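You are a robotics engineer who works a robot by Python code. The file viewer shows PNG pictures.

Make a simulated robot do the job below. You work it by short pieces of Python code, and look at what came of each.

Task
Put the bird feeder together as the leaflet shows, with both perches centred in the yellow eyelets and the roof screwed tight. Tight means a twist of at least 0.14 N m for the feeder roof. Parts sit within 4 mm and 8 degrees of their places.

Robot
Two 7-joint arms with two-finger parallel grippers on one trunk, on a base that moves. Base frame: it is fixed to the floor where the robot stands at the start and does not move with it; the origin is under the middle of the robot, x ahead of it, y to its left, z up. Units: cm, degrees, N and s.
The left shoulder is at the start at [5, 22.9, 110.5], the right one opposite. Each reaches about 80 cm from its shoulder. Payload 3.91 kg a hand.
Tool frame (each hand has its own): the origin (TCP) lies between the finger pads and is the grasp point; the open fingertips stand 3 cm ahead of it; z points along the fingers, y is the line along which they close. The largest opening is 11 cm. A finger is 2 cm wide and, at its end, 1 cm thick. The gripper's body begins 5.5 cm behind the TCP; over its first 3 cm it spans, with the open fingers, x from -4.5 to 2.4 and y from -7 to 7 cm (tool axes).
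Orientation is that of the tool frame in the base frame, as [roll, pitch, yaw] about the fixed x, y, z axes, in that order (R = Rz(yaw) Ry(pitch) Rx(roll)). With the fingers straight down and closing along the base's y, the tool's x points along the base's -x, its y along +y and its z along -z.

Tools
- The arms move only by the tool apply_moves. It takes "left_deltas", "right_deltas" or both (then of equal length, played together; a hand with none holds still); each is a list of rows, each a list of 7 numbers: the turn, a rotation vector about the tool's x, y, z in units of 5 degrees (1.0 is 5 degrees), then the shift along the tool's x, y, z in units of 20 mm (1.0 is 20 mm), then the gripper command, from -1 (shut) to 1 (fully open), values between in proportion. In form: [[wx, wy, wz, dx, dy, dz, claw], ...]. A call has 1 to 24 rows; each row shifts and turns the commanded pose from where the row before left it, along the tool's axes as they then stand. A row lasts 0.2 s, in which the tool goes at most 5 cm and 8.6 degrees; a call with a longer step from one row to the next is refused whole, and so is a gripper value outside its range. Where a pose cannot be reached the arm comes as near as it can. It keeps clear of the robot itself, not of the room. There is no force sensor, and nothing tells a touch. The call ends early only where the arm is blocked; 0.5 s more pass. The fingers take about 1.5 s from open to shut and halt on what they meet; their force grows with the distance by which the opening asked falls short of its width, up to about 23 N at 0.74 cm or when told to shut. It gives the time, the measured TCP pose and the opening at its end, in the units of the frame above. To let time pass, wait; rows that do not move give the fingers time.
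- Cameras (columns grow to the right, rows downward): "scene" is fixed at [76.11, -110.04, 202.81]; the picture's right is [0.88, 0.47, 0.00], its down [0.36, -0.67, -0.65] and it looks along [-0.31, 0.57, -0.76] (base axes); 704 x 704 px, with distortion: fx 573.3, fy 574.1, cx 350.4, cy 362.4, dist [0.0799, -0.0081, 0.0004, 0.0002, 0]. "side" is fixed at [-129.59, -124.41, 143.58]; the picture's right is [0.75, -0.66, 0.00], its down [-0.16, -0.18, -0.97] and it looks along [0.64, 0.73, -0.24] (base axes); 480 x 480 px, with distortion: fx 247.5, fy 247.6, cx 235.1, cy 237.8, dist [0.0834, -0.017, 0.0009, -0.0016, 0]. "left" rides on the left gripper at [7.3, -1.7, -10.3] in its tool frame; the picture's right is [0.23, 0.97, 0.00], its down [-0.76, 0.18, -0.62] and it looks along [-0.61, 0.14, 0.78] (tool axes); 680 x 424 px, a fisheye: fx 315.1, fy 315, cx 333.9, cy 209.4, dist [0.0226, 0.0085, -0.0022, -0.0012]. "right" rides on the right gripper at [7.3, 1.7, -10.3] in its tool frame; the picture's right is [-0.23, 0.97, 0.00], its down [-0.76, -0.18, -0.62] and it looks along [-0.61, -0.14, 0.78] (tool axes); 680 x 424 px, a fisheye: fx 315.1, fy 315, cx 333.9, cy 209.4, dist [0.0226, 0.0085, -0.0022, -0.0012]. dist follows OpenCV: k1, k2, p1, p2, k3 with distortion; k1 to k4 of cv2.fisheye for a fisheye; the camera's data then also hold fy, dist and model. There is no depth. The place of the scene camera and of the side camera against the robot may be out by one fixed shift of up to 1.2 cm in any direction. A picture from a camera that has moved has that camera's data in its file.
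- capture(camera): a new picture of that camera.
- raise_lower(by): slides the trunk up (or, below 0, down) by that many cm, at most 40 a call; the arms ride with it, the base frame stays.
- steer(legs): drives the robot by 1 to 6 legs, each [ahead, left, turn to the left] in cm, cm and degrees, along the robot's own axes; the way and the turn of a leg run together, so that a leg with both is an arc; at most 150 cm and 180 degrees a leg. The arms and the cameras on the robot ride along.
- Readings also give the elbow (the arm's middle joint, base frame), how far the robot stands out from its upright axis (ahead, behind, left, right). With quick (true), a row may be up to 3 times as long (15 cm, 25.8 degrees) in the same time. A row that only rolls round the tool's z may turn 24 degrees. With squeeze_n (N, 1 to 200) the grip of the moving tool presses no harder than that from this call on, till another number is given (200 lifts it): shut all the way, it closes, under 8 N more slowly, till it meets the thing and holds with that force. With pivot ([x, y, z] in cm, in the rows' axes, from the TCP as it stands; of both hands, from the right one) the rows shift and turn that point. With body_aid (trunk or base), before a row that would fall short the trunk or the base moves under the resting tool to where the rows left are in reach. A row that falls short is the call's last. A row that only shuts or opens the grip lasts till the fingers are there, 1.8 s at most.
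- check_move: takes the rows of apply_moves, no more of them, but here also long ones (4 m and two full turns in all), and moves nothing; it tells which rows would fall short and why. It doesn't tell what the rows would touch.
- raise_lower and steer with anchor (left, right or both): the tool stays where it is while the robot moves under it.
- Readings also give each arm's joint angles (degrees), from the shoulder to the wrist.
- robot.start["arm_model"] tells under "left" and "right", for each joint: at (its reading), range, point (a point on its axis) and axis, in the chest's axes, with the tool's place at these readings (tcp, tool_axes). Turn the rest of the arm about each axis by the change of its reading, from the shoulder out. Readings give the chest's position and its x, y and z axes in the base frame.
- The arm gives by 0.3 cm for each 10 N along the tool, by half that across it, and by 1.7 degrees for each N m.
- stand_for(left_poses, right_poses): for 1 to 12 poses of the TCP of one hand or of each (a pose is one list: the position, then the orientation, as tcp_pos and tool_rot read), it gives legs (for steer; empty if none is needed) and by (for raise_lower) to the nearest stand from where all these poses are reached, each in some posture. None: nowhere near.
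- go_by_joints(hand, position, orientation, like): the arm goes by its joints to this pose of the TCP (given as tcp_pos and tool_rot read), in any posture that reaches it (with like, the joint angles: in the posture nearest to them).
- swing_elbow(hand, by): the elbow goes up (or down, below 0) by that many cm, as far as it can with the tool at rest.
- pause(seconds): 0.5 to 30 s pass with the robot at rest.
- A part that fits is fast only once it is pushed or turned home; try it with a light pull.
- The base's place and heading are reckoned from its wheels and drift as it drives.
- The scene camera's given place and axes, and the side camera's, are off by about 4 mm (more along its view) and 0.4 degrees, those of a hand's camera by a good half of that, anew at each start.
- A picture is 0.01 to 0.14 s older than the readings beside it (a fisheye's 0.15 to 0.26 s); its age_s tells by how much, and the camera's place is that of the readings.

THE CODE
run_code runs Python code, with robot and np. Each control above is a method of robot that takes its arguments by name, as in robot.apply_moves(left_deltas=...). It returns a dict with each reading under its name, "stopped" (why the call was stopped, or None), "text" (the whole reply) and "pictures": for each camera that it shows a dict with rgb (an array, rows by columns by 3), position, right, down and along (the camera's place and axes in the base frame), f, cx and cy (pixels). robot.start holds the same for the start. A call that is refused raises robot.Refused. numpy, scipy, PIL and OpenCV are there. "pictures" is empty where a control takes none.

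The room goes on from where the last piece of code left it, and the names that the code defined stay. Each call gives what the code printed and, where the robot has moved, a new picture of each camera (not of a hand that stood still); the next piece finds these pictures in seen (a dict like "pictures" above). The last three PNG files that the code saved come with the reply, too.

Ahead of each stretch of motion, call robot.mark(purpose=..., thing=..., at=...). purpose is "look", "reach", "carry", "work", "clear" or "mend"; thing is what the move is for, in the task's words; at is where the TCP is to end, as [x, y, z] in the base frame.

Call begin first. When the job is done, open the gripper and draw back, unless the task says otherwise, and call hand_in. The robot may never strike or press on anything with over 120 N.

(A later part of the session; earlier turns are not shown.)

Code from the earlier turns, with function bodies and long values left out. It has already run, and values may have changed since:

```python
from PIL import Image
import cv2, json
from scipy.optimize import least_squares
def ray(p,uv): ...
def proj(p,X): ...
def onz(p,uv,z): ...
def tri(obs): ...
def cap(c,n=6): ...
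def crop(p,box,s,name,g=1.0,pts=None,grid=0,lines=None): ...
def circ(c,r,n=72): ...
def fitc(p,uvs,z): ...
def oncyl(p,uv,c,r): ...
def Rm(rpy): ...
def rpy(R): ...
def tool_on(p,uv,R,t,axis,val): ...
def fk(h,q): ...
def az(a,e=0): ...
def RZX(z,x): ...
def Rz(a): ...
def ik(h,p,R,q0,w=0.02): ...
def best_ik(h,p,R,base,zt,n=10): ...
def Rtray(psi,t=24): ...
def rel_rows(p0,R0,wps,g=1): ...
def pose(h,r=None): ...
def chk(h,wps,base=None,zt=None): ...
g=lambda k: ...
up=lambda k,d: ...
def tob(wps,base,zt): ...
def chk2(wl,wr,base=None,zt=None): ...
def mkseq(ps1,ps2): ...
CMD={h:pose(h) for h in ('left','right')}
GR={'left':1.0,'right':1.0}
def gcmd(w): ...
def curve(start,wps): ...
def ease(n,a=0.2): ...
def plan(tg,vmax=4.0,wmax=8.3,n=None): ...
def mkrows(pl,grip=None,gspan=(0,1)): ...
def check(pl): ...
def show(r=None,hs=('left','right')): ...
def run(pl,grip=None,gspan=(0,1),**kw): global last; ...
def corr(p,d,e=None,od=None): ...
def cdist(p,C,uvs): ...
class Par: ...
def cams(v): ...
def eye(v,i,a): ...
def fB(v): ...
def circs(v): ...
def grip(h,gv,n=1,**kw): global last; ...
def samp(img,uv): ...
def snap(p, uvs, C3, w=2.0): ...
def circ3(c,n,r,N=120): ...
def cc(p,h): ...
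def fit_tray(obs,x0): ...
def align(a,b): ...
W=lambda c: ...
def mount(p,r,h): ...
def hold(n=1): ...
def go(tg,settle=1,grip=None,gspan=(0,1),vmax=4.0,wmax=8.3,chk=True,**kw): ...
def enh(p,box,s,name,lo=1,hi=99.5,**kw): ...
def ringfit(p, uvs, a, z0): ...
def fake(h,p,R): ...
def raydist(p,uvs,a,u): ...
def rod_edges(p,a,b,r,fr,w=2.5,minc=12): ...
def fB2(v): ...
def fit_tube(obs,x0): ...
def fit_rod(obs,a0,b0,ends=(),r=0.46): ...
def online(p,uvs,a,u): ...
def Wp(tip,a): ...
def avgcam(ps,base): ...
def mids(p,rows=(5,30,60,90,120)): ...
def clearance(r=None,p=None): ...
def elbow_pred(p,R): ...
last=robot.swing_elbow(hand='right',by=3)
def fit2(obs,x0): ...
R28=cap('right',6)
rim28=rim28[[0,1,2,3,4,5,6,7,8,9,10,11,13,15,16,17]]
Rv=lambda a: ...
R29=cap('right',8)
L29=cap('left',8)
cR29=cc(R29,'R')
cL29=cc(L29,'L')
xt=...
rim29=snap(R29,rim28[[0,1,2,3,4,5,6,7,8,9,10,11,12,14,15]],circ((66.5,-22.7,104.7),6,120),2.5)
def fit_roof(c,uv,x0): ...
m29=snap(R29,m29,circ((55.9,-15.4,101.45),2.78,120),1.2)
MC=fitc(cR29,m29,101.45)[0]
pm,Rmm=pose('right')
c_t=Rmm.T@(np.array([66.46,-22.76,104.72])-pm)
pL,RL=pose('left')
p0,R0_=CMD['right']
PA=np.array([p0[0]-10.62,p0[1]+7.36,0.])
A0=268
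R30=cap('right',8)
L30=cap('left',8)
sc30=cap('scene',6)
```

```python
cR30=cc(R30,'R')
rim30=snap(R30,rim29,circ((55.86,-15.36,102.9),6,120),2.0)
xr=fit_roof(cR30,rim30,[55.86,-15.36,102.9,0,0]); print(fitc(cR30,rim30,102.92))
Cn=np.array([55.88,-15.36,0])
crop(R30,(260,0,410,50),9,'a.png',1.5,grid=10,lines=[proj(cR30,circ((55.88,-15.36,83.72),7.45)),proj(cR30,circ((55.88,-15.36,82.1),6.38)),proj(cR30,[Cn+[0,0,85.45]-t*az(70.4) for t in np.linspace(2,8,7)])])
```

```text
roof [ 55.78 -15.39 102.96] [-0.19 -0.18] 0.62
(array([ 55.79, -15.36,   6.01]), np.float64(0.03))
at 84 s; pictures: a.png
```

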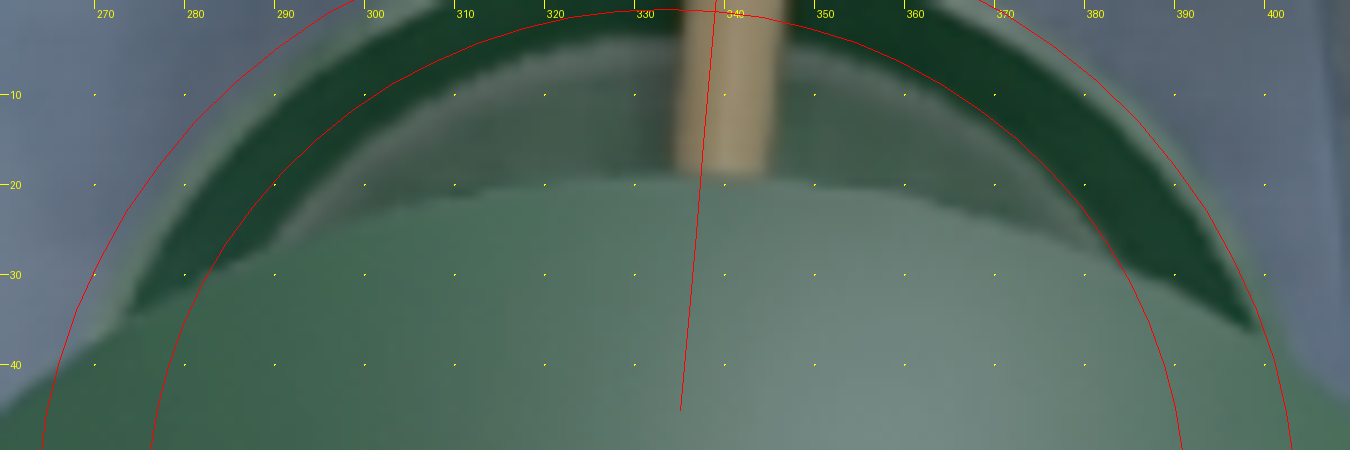

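```python
PA=PA+[-.04,.08,0]
robot.mark(purpose='work',thing='feeder roof',at=[55.9,-15.3,106.3])
go({'right':[(PA+[0,0,106.9],Rv(A0))]},vmax=.25,settle=2)
show(hs=('left',))
R31=cap('right',8);L31=cap('left',8);st31=last
def flow(p1,p2,box):
    a=cv2.cvtColor(p1['rgb'],cv2.COLOR_RGB2GRAY).astype(np.float32)[box[1]:box[3],box[0]:box[2]]
    b=cv2.cvtColor(p2['rgb'],cv2.COLOR_RGB2GRAY).astype(np.float32)[box[1]:box[3],box[0]:box[2]]
    M=np.eye(2,3,dtype=np.float32)
    try: _,M=cv2.findTransformECC(a,b,M,cv2.MOTION_TRANSLATION,(3,100,1e-6),None,3)
    except Exception as e: return None
    return np.round(M[:,2],2)
LB={'far R':(545,60,660,170),'far L':(0,40,60,190),'matcorner':(170,55,240,90),'eyelet':(400,105,436,150),'perch tip':(520,180,560,228)}
def lflow(p1,p2): print({k:flow(p1,p2,b) for k,b in LB.items()})
lflow(L30,L31)
print('roof in hand',flow(R30,R31,(310,140,360,212)),flow(R30,R31,(215,100,235,150)),'crate',flow(R30,R31,(20,140,180,240)))
```

```text
t 85.4 stopped None chest [19.36, -19.88, 125.87]
right [ 55.87 -15.2  107.32] [-179.9, 0.4, -92.0] open 3.48 err [ 0.05 -0.17  0.42] [ 0.4  -0.11 -0.  ] 
    q [105.7, 33.6, -106.2, 121.4, -82.7, 76.7, -160.8] elb [62.71, -44.21, 132.75]
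t 85.4 stopped None chest [19.36, -19.88, 125.87]
left [ 55.27 -14.21  89.46] [3.1, -89.5, 112.4] open 5.66 err [-0.01  0.01  0.  ] [-0.01  0.02  0.2 ] 
    q [35.7, 25.9, -85.4, 82.6, -2.4, 31.8, -140.2] elb [26.48, 20.34, 102.89]
{'far R': array([-0.25,  0.37], dtype=float32), 'far L': array([-0.02,  0.22], dtype=float32), 'matcorner': array([-0.4 ,  0.56], dtype=float32), 'eyelet': array([-0.25, -0.66], dtype=float32), 'perch tip': array([ 0.04, -1.33], dtype=float32)}
roof in hand [-0.65  0.37] [ 0.47 -0.5 ] crate [-3.1   1.03]
at 85 s; pictures: scene, right, side
```

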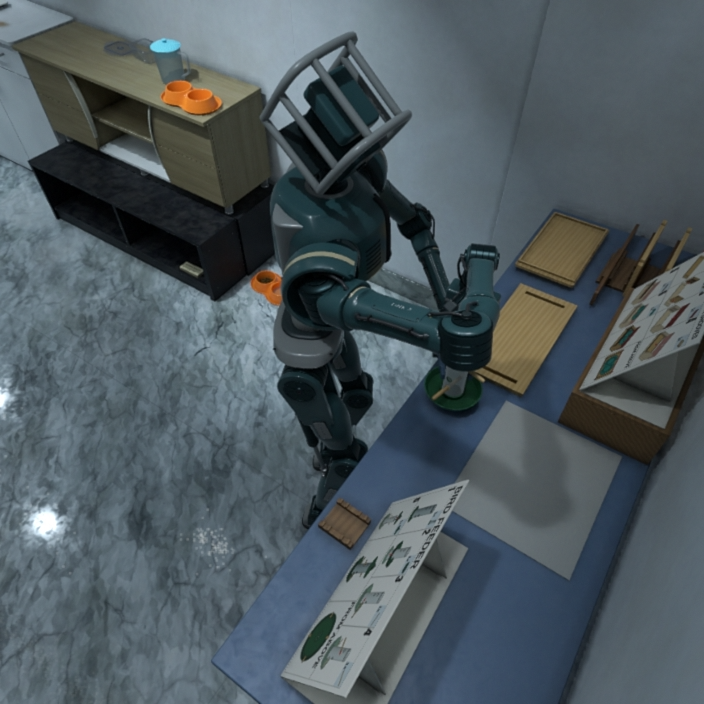

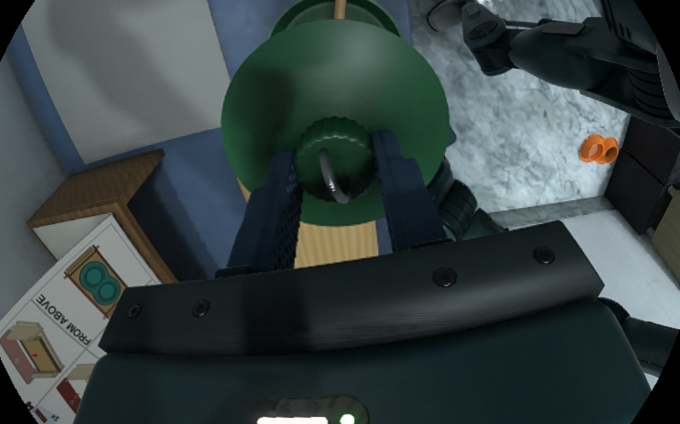

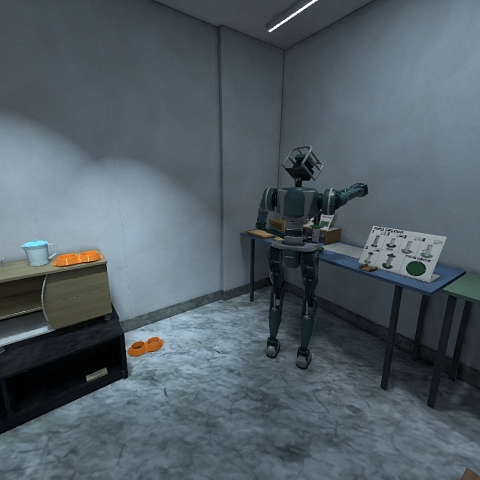

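```python
def roll(deg,step=15,dz=0,g=None,settle=1,**kw):
    global last
    p0,R0_=CMD['right']; wps=[]; done=0
    sg=np.sign(deg)
    if dz:
        done=sg*8; wps.append((p0+[0,0,dz],Rz(-done)@R0_))
    n=max(1,int(np.ceil(abs(deg-done)/step)))
    for i in range(n): wps.append((p0+[0,0,dz],Rz(-(done+(deg-done)*(i+1)/n))@R0_))
    wps+=[wps[-1]]*settle
    rows=np.array(rel_rows(p0,R0_,wps,GR['right'] if g is None else g)); rows[np.abs(rows)<1e-6]=0
    last=robot.apply_moves(right_deltas=rows.tolist(),**kw); CMD['right']=wps[-1]
    if g is not None: GR['right']=g
    if last['stopped']: print(last['text'])
    show()
roll(120,step=14,dz=.12,settle=2)
R32=cap('right',8);L32=cap('left',8);st32=last
lflow(L30,L32)
print('roof in hand',flow(R30,R32,(310,140,360,212)),flow(R30,R32,(215,100,235,150)))
a=np.hstack([R31['rgb'][0:260,200:470],R32['rgb'][0:260,200:470]])
Image.fromarray((255*(a/255)**(1/1.6)).astype(np.uint8)).resize((1350,650),Image.BICUBIC).save('a.png')
```

```text
t 87.7 stopped None chest [19.45, -19.88, 126.23]
left [ 55.24 -14.2   89.47] [-12.0, -89.5, 127.3] open 5.66 err [-0.04  0.02  0.01] [ 0.06 -0.1   0.  ] 
    q [35.5, 25.8, -85.3, 82.3, -2.5, 32.1, -140.5] elb [26.7, 20.13, 102.82]
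right [ 55.88 -15.38 107.21] [179.8, 0.2, 147.9] open 3.48 err [ 0.06 -0.35  0.19] [ 0.06 -0.28 -0.1 ] 
    q [110.7, 32.0, -112.2, 121.4, -80.4, 72.0, -41.2] elb [62.11, -43.05, 135.2]
{'far R': array([-0.04, -0.2 ], dtype=float32), 'far L': array([0.19, 0.66], dtype=float32), 'matcorner': array([-0.35,  0.87], dtype=float32), 'eyelet': array([-0.1, -0.3], dtype=float32), 'perch tip': array([-0.06, -0.63], dtype=float32)}
roof in hand [-2.12 -4.57] None
at 88 s; pictures: scene, right, left, side, a.png
```

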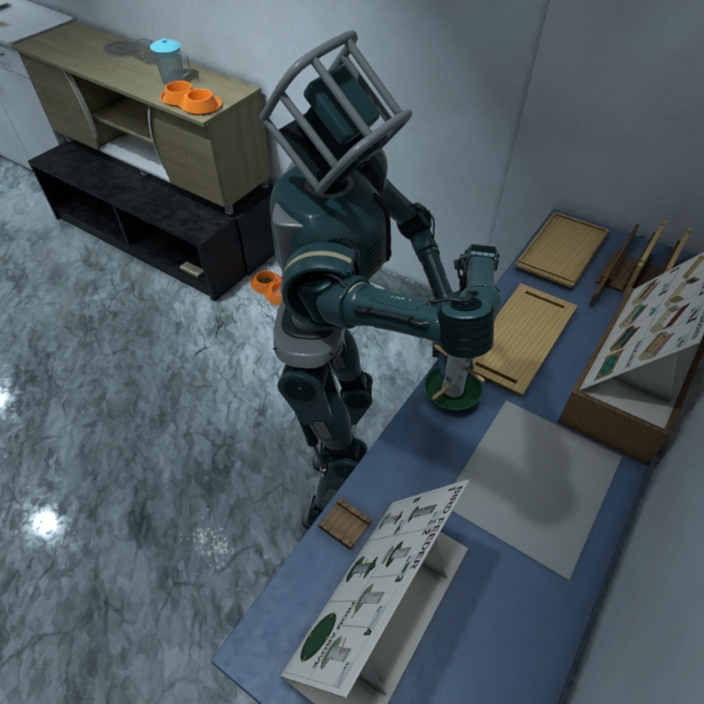

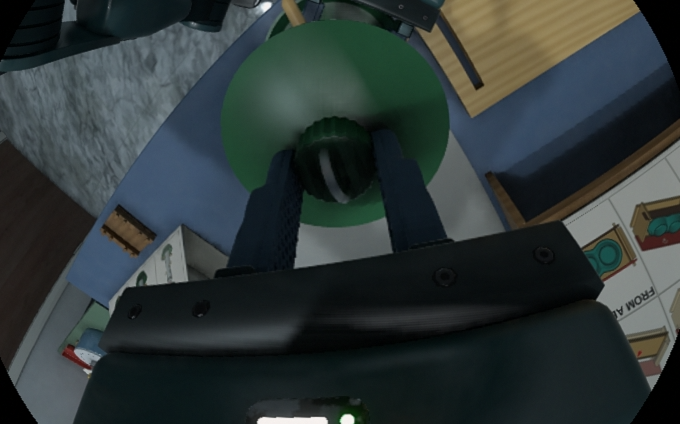

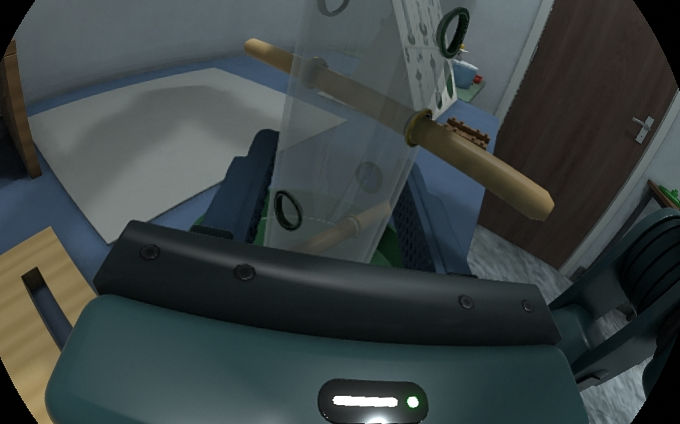

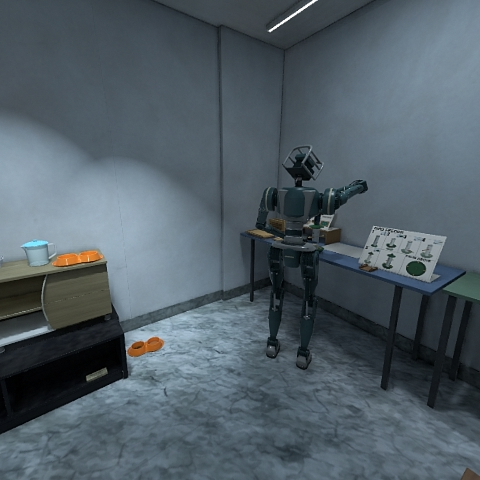

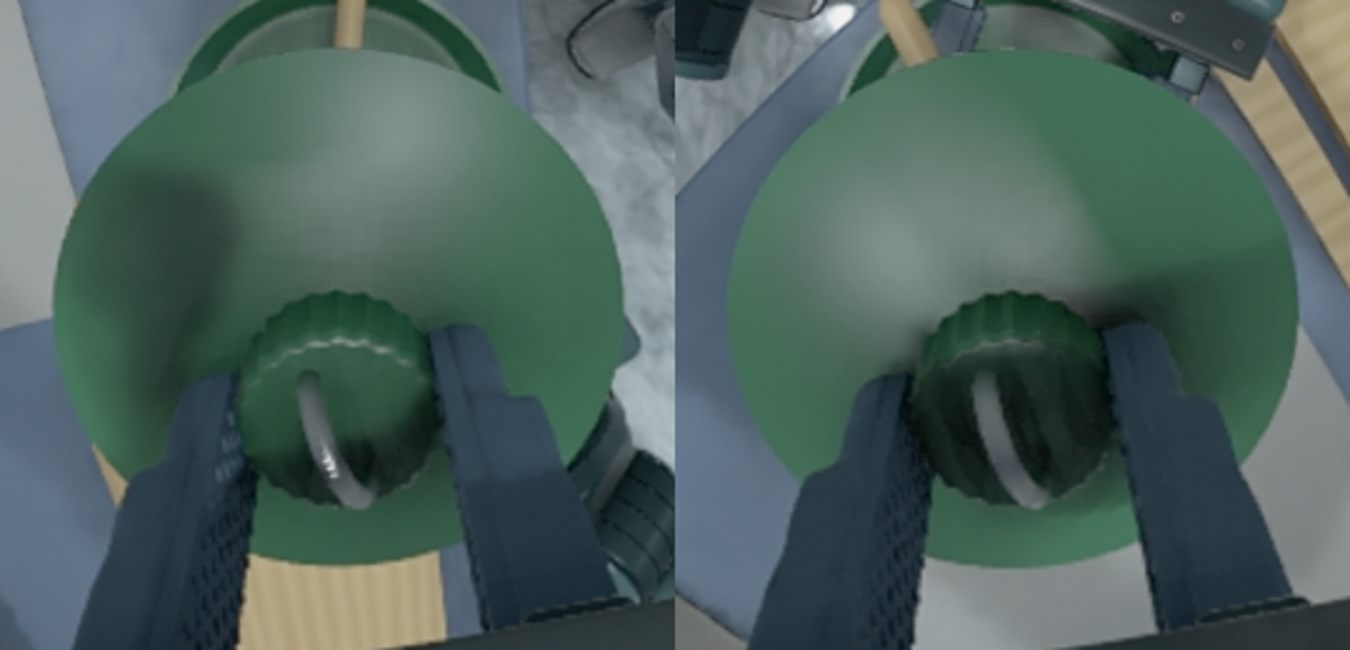

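```python
def roll(deg,step=15,d=None,g=None,settle=1,**kw):
    global last
    p0,R0_=CMD['right']; wps=[]; done=0; sg=np.sign(deg); p1=p0
    if d is not None:
        p1=p0+np.array(d); done=sg*8; wps.append((p1,Rz(-done)@R0_))
    n=max(1,int(np.ceil(abs(deg-done)/step)))
    for i in range(n): wps.append((p1,Rz(-(done+(deg-done)*(i+1)/n))@R0_))
    wps+=[wps[-1]]*settle
    rows=np.array(rel_rows(p0,R0_,wps,GR['right'] if g is None else g)); rows[np.abs(rows)<1e-6]=0
    last=robot.apply_moves(right_deltas=rows.tolist(),**kw); CMD['right']=wps[-1]
    if g is not None: GR['right']=g
    if last['stopped']: print(last['text'])
    show()
def look(prev,tag='a.png'):
    Rn=cap('right',6);Ln=cap('left',8); lflow(L30,Ln)
    a=np.hstack([prev['rgb'][0:260,200:470],Rn['rgb'][0:260,200:470]])
    Image.fromarray((255*(a/255)**(1/1.6)).astype(np.uint8)).resize((1350,650),Image.BICUBIC).save(tag); return Rn,Ln
roll(204,step=17,d=[0,-.13,-.15],settle=2)
R33,L33=look(R32);st33=last
```

```text
t 90.9 stopped None chest [19.15, -20.04, 125.98]
left [ 55.27 -14.15  89.55] [4.0, -89.9, 111.5] open 5.66 err [-0.01  0.07  0.09] [0.36 0.17 0.2 ] 
    q [35.9, 26.0, -85.6, 82.9, -2.5, 31.3, -140.0] elb [26.46, 20.44, 102.69]
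right [ 55.72 -15.35 106.96] [179.9, 0.2, -55.9] open 3.48 err [-0.1  -0.19  0.09] [0.11 0.19 0.1 ] 
    q [125.1, 24.8, -127.9, 121.5, -70.4, 57.2, 158.3] elb [59.41, -40.74, 141.45]
{'far R': array([ 0.36, -0.4 ], dtype=float32), 'far L': array([-0.39,  0.03], dtype=float32), 'matcorner': array([-0.41, -0.4 ], dtype=float32), 'eyelet': array([-0.29, -0.7 ], dtype=float32), 'perch tip': array([ 0.02, -1.61], dtype=float32)}
at 91 s; pictures: scene, right, left, side, a.png
```

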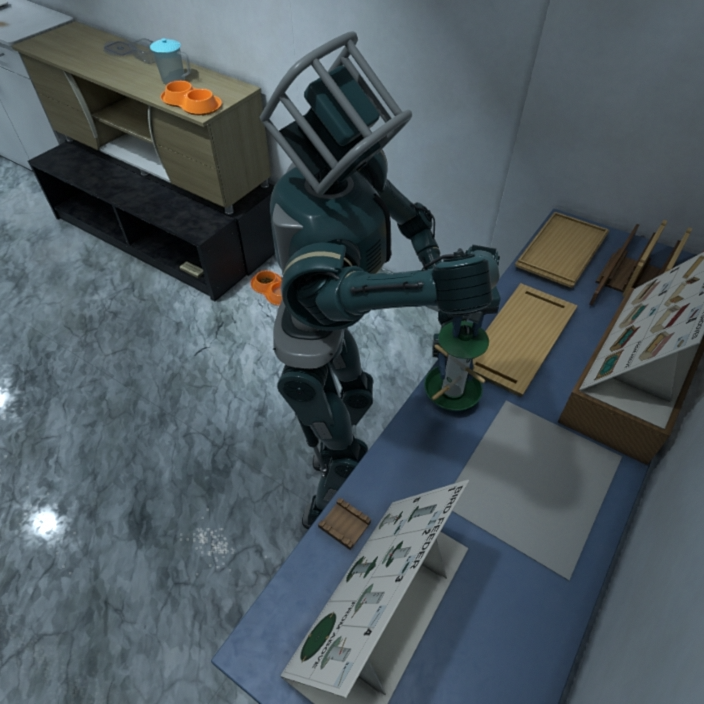

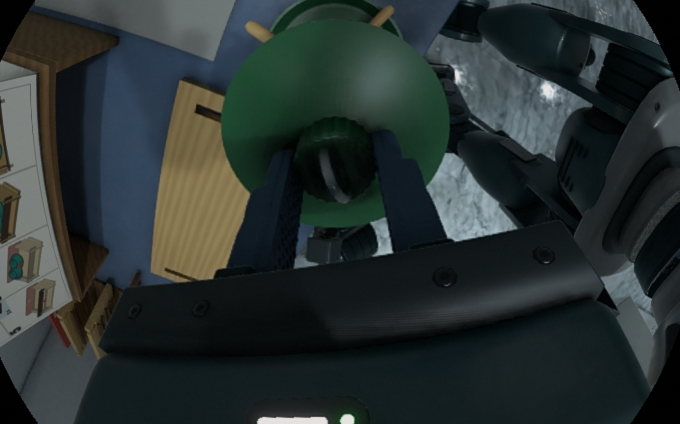

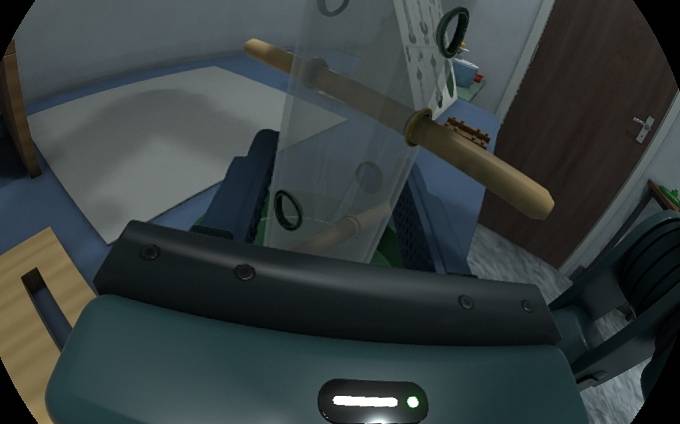

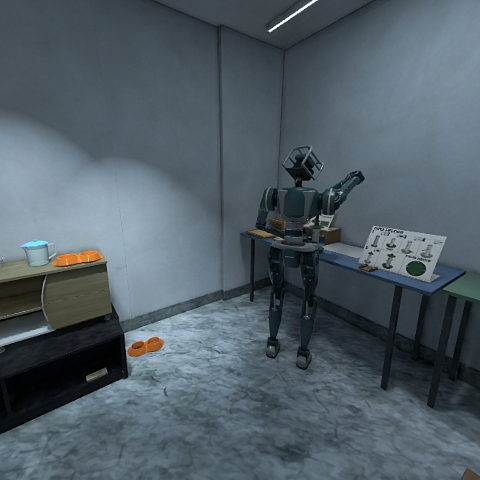

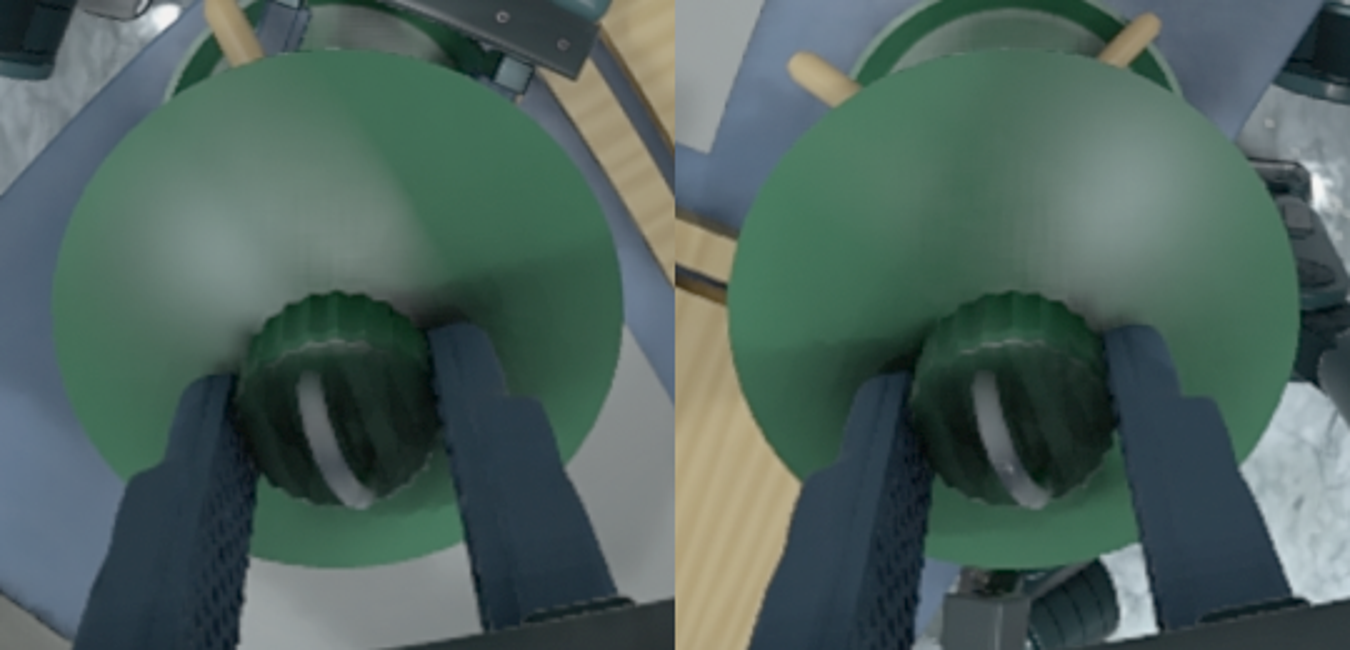

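```python
grip('right',gcmd(4.8))
roll(-320,step=23,settle=0)
R34=cap('right',4)
grip('right',-1,squeeze_n=14)
R35=cap('right',6)
roll(110,step=17,d=[0,0,-.15],settle=2)
R36,L36=look(R35);st36=last
```

```text
t 91.4 stopped None chest [19.16, -20.04, 125.98]
right [ 55.93 -15.51 106.79] [179.9, 0.2, -56.0] open 4.86 err [ 0.11 -0.35 -0.08] [0.11 0.19 0.  ] 
    q [125.1, 24.9, -128.0, 121.5, -70.4, 57.2, 158.3] elb [59.47, -41.08, 141.49]
t 94.6 stopped None chest [19.35, -20.01, 125.75]
left [ 55.29 -14.15  89.46] [3.1, -89.7, 112.1] open 5.68 err [0.01 0.07 0.  ] [ 0.18  0.09 -0.1 ] 
    q [35.9, 26.1, -85.5, 83.0, -2.5, 31.4, -140.1] elb [26.45, 20.53, 102.75]
right [ 55.94 -15.47 106.79] [-180.0, 0.0, -95.7] open 4.86 err [ 0.12 -0.31 -0.08] [-0.  -0.   0.3] 
    q [105.9, 33.7, -106.9, 121.5, -82.8, 76.4, -157.1] elb [62.53, -43.8, 132.74]
t 95.7 stopped None chest [19.33, -20.0, 125.75]
right [ 55.89 -15.46 106.78] [-180.0, 0.1, -95.6] open 3.47 err [ 0.07 -0.3  -0.09] [ 0.1  -0.01  0.4 ] 
    q [105.9, 33.6, -106.9, 121.5, -82.7, 76.3, -157.1] elb [62.53, -43.8, 132.74]
t 97.6 stopped None chest [19.33, -19.9, 125.71]
left [ 55.32 -14.21  89.5 ] [-163.2, -90.0, -81.3] open 5.68 err [0.04 0.01 0.04] [0.46 0.21 0.2 ] 
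    q [36.1, 26.2, -85.7, 83.4, -2.5, 30.8, -139.9] elb [26.71, 20.6, 102.83]
right [ 55.81 -15.29 106.85] [179.8, -0.1, 154.3] open 3.46 err [-0.01 -0.13  0.13] [0.22 0.   0.3 ] 
    q [110.3, 32.5, -111.6, 121.6, -80.5, 72.3, -47.7] elb [62.22, -43.59, 134.91]
{'far R': array([ 0.72, -0.65], dtype=float32), 'far L': array([-0.08, -0.42], dtype=float32), 'matcorner': array([ 0.1 , -0.94], dtype=float32), 'eyelet': array([-0.16, -0.36], dtype=float32), 'perch tip': array([-0.15, -0.73], dtype=float32)}
at 98 s; pictures: scene, right, left, side, a.png
```

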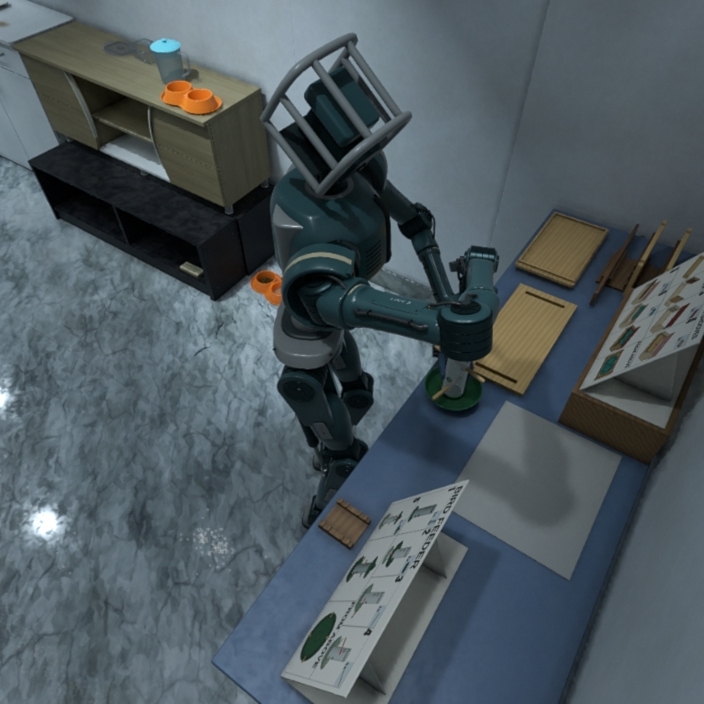

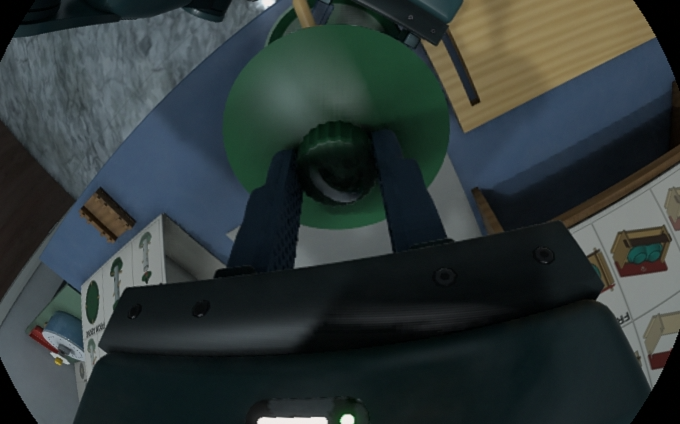

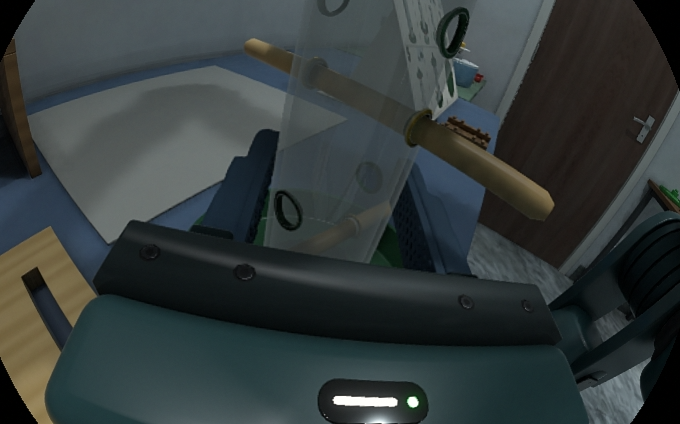

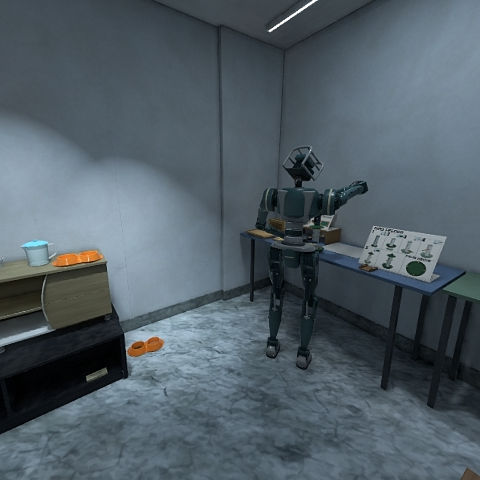

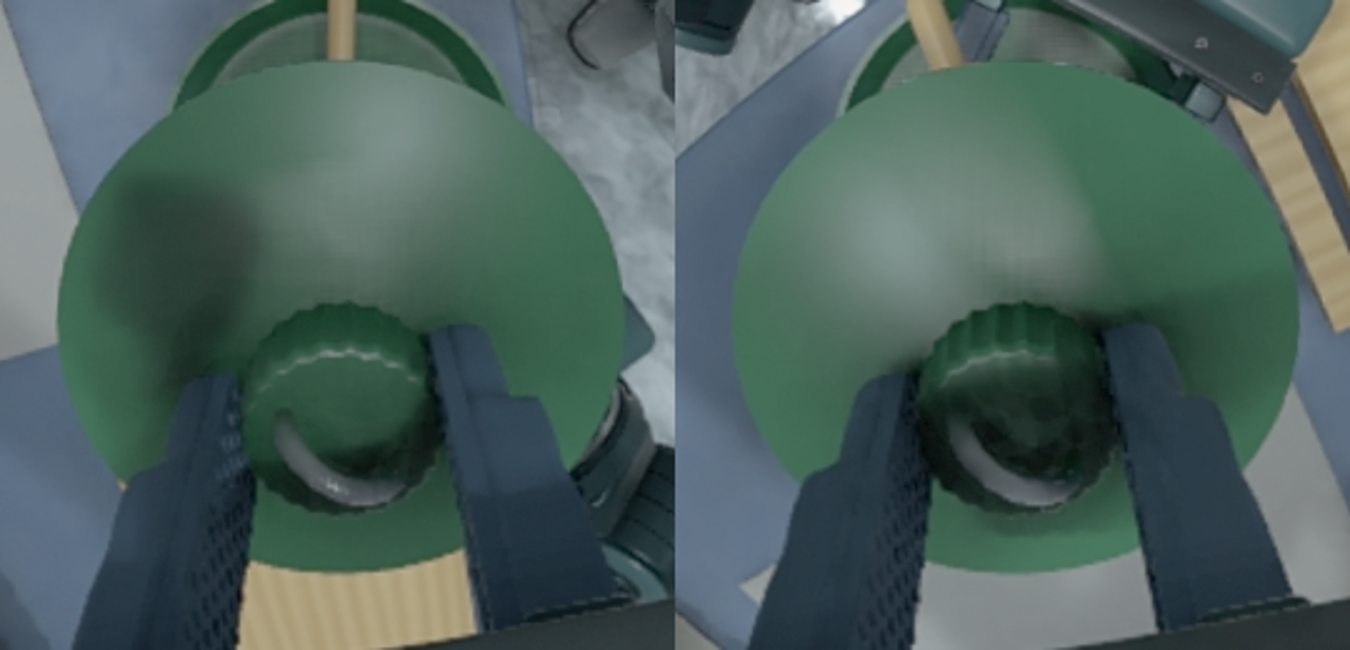

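```python
roll(105,step=17,d=[0,0,-.1],settle=2)
R37,L37=look(R36);st37=last
for nm,p,r in [('31',R31,st31),('32',R32,st32),('33',R33,st33),('35',R35,st36),('36',R36,st36),('37',R37,st37)]:
    c=cc(p,'R'); z=p['position'][2]-15.05
    M=np.array([c['right'],c['down'],c['along']]).T
    uv=snap(p,rim29+([0,2.5] if int(nm)>33 else 0),circ((55.86,-15.36,z),6,120),4)
    print(nm,p['position'][2],end=' '); fit_roof(c,uv,[55.86,-15.36,z,0,0])
```

```text
t 99.5 stopped None chest [19.35, -19.94, 125.94]
left [ 55.3  -14.2   89.49] [-30.4, -89.9, 145.9] open 5.68 err [0.02 0.02 0.03] [0.4  0.12 0.2 ] 
    q [35.9, 26.0, -85.6, 82.9, -2.6, 31.3, -140.1] elb [26.38, 20.74, 102.71]
right [ 55.86 -15.21 106.66] [-179.7, -0.4, 49.1] open 3.46 err [ 0.04 -0.05  0.04] [ 0.5  -0.04  0.1 ] 
    q [115.5, 30.3, -117.9, 121.7, -77.9, 66.6, 56.6] elb [61.29, -42.74, 137.24]
{'far R': array([ 0.66, -1.36], dtype=float32), 'far L': array([-0.2 ,  0.71], dtype=float32), 'matcorner': array([-0.4 , -0.07], dtype=float32), 'eyelet': array([-0.17, -0.47], dtype=float32), 'perch tip': array([-0.1, -1. ], dtype=float32)}
31 117.57 roof [ 55.8  -15.09 102.43] [0.49 0.04] 1.24
32 117.58 roof [ 55.73 -15.35 102.38] [ 0.04 -0.07] 0.24
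33 117.32 roof [ 55.68 -15.47 102.12] [ 0.79 -0.92] 0.9
35 117.19 roof [ 55.83 -15.15 101.99] [-0.36 -0.06] 1.84
36 117.16 roof [ 55.91 -15.35 102.12] [ 1.81 -1.41] 0.92
37 117.01 roof [ 55.61 -15.46 101.77] [-0.5  -0.37] 0.92
at 100 s; pictures: scene, right, left, side, a.png
```

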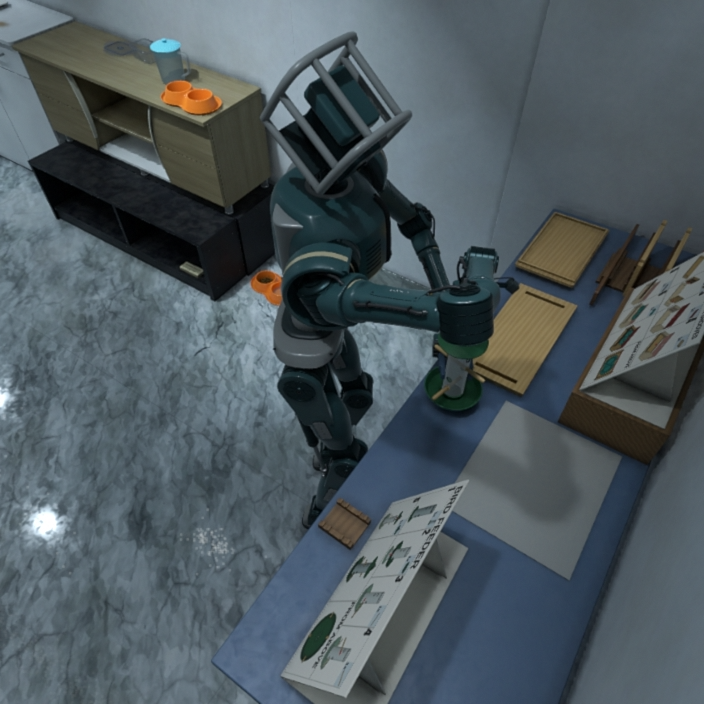

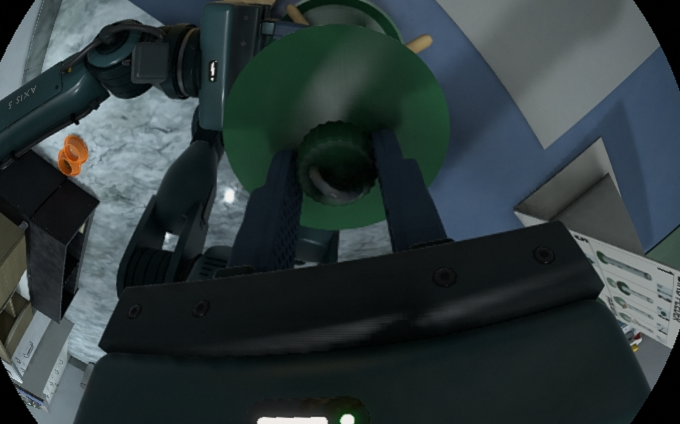

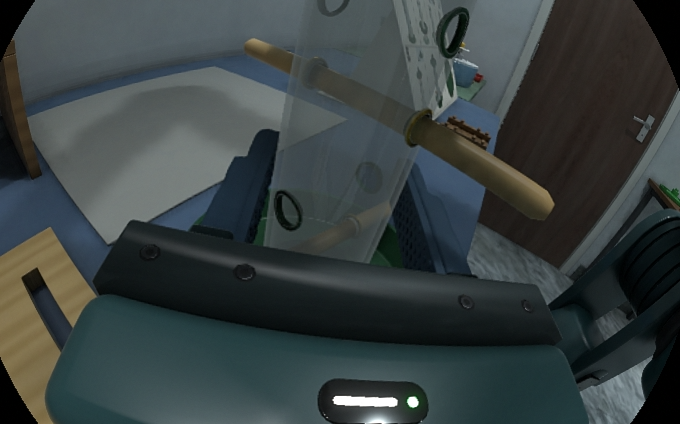

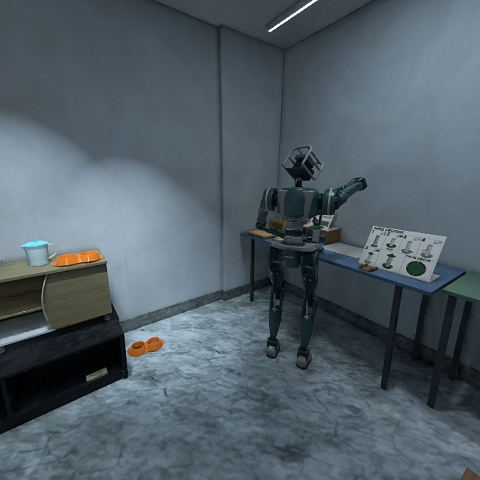

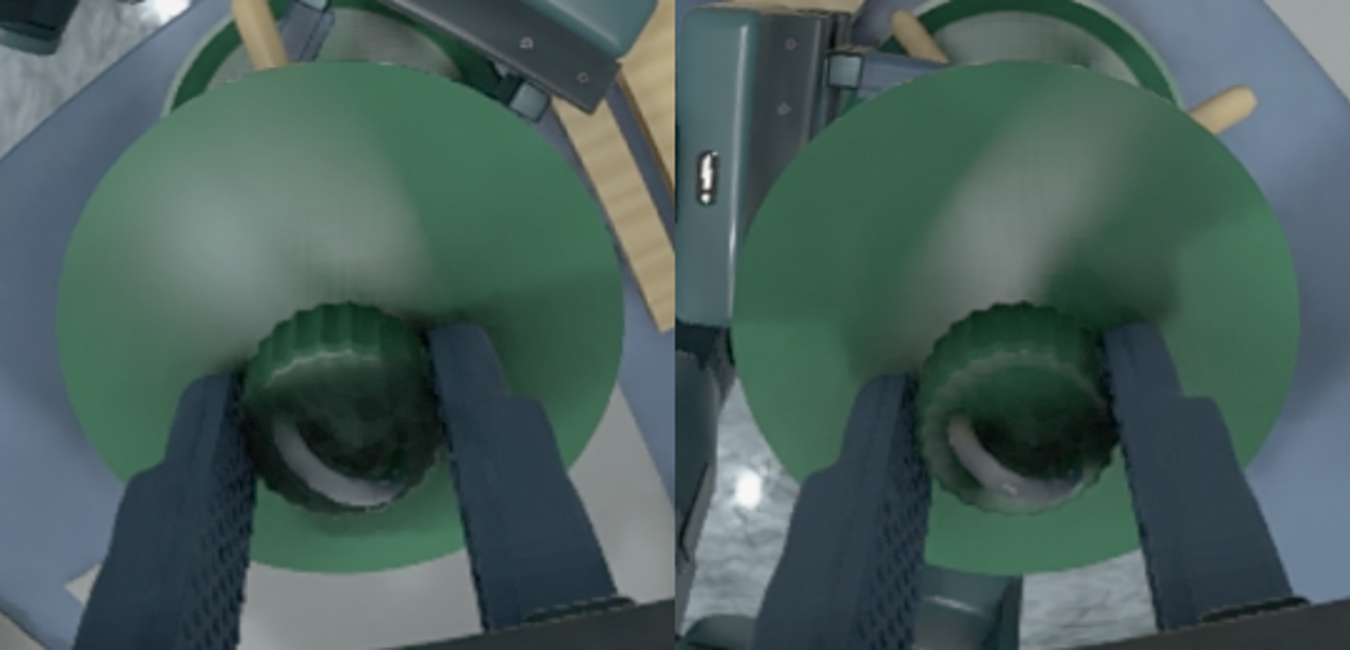

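```python
roll(106,step=14,d=[0,0,-.12],settle=2)
R38,L38=look(R37);st38=last; sc38=cap('scene',6)
```

```text
t 101.6 stopped None chest [19.35, -19.95, 125.94]
left [ 55.3  -14.17  89.46] [1.0, -89.6, 114.4] open 5.68 err [0.02 0.05 0.  ] [0.09 0.04 0.1 ] 
    q [35.8, 26.0, -85.5, 82.8, -2.5, 31.6, -140.2] elb [26.45, 20.47, 102.64]
right [ 55.81 -15.28 106.53] [-180.0, -0.2, -56.8] open 3.46 err [-0.01 -0.12  0.03] [-0.17 -0.11  0.2 ] 
    q [123.5, 25.3, -126.8, 121.5, -72.2, 58.3, 160.2] elb [59.94, -40.6, 140.76]
{'far R': array([ 0.05, -0.06], dtype=float32), 'far L': array([ 0.  , -0.04], dtype=float32), 'matcorner': array([-0.26,  0.22], dtype=float32), 'eyelet': array([-0.14, -0.34], dtype=float32), 'perch tip': array([-0.13, -0.66], dtype=float32)}
at 102 s; pictures: scene, right, left, side, a.png
```

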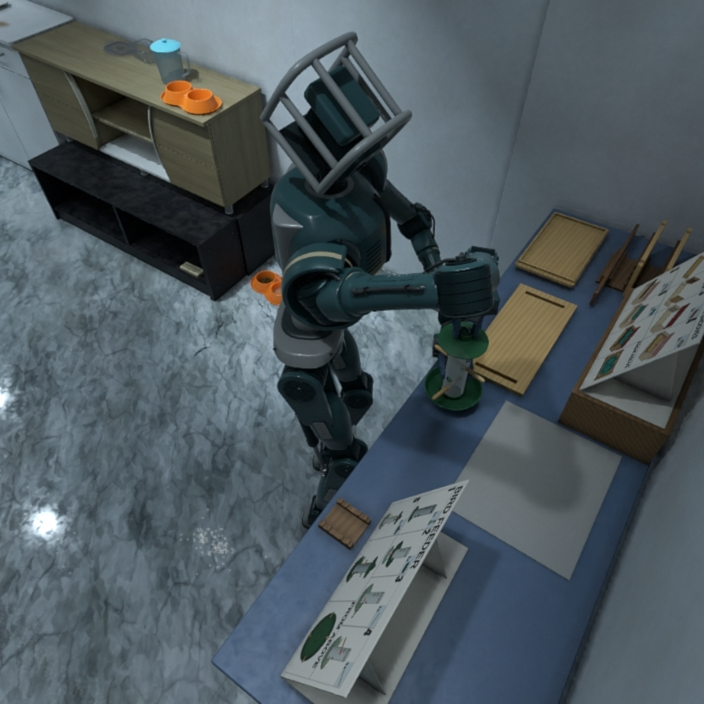

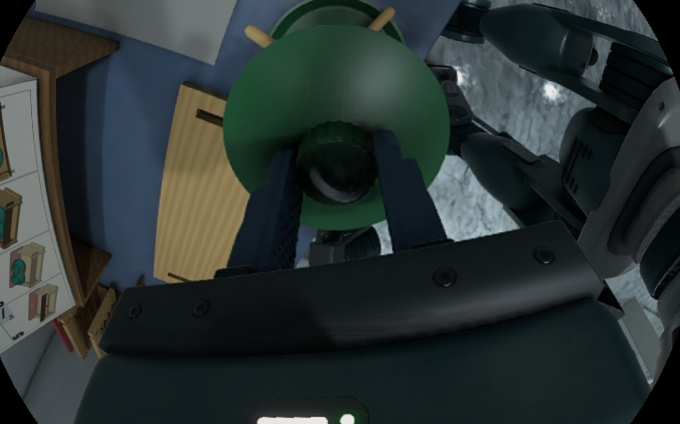

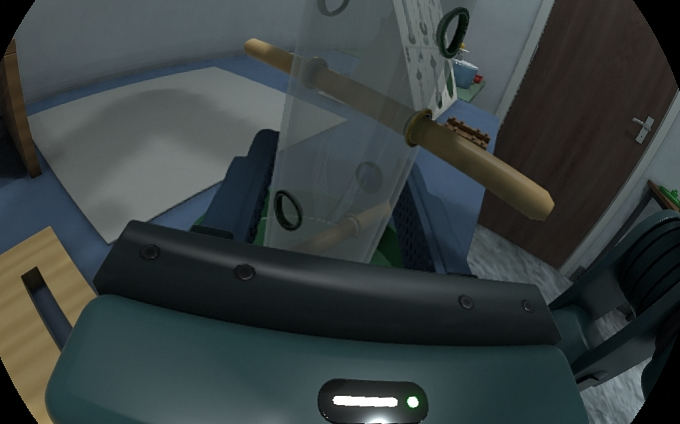

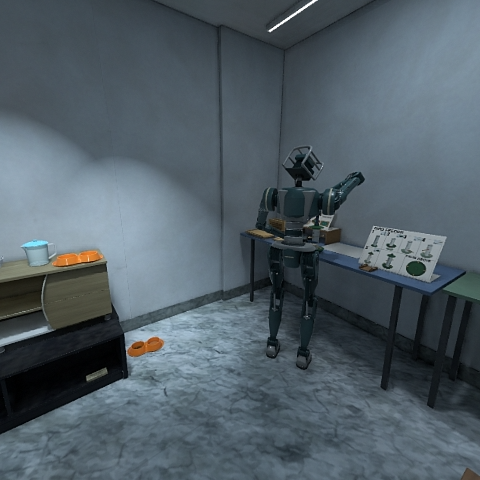

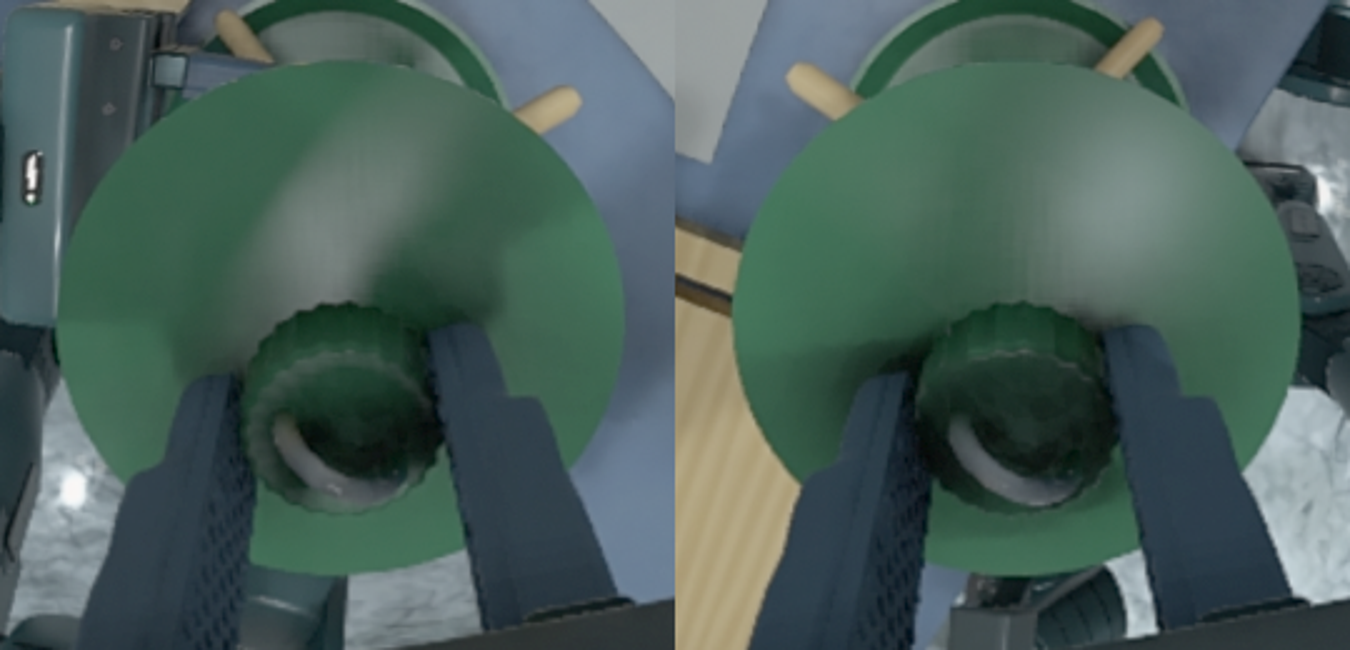

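```python
grip('right',gcmd(4.8))
roll(-320,step=23,settle=0)
grip('right',-1,squeeze_n=14)
R39=cap('right',6); L39=cap('left',8); lflow(L30,L39)
roll(100,step=14,d=[0,0,-.12],settle=2)
R40,L40=look(R39);st40=last
```

```text
t 102.2 stopped None chest [19.35, -19.95, 125.94]
right [ 55.81 -15.28 106.52] [-180.0, -0.1, -56.9] open 4.88 err [-0.01 -0.12  0.02] [-0.08 -0.05  0.1 ] 
    q [123.5, 25.3, -126.8, 121.5, -72.2, 58.3, 160.2] elb [59.94, -40.6, 140.76]
t 105.5 stopped None chest [19.35, -19.85, 126.08]
left [ 55.3  -14.16  89.46] [3.7, -89.6, 111.7] open 5.68 err [0.02 0.06 0.  ] [0.08 0.06 0.1 ] 
    q [35.7, 25.9, -85.5, 82.4, -2.5, 31.8, -140.2] elb [26.83, 20.33, 102.86]
right [ 55.83 -15.27 106.56] [179.8, 0.1, -96.8] open 4.88 err [ 0.01 -0.11  0.06] [0.12 0.19 0.2 ] 
    q [105.7, 33.5, -107.9, 121.3, -83.1, 75.3, -156.3] elb [62.65, -43.46, 132.83]
t 106.8 stopped None chest [19.34, -19.85, 126.06]
right [ 55.8  -15.32 106.56] [-179.9, 0.5, -96.6] open 3.47 err [-0.02 -0.16  0.06] [ 0.48 -0.16  0.4 ] 
    q [105.8, 33.7, -107.9, 121.8, -83.6, 75.1, -156.0] elb [62.72, -44.05, 132.7]
{'far R': array([ 0.14, -0.24], dtype=float32), 'far L': array([ 0.07, -0.27], dtype=float32), 'matcorner': array([ 0.03, -0.38], dtype=float32), 'eyelet': array([-0.1 , -0.19], dtype=float32), 'perch tip': array([-0.12, -0.5 ], dtype=float32)}
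t 109.5 stopped None chest [19.46, -19.94, 126.04]
left [ 55.29 -14.19  89.46] [-3.2, -89.8, 118.5] open 5.68 err [0.01 0.03 0.  ] [0.28 0.11 0.  ] 
    q [35.9, 25.9, -85.6, 82.5, -2.6, 31.7, -140.1] elb [26.83, 20.33, 102.86]
right [ 55.78 -15.28 106.52] [179.8, 0.0, 163.4] open 3.44 err [-0.04 -0.12  0.14] [ 0.19 -0.06  0.4 ] 
    q [109.4, 32.3, -111.9, 121.6, -81.7, 72.0, -56.3] elb [62.52, -43.29, 134.21]
{'far R': array([-0.34, -1.78], dtype=float32), 'far L': array([-1.04,  0.83], dtype=float32), 'matcorner': array([-0.93, -0.47], dtype=float32), 'eyelet': array([-0.33, -0.28], dtype=float32), 'perch tip': array([-0.21, -0.53], dtype=float32)}
at 110 s; pictures: scene, right, left, side, a.png
```

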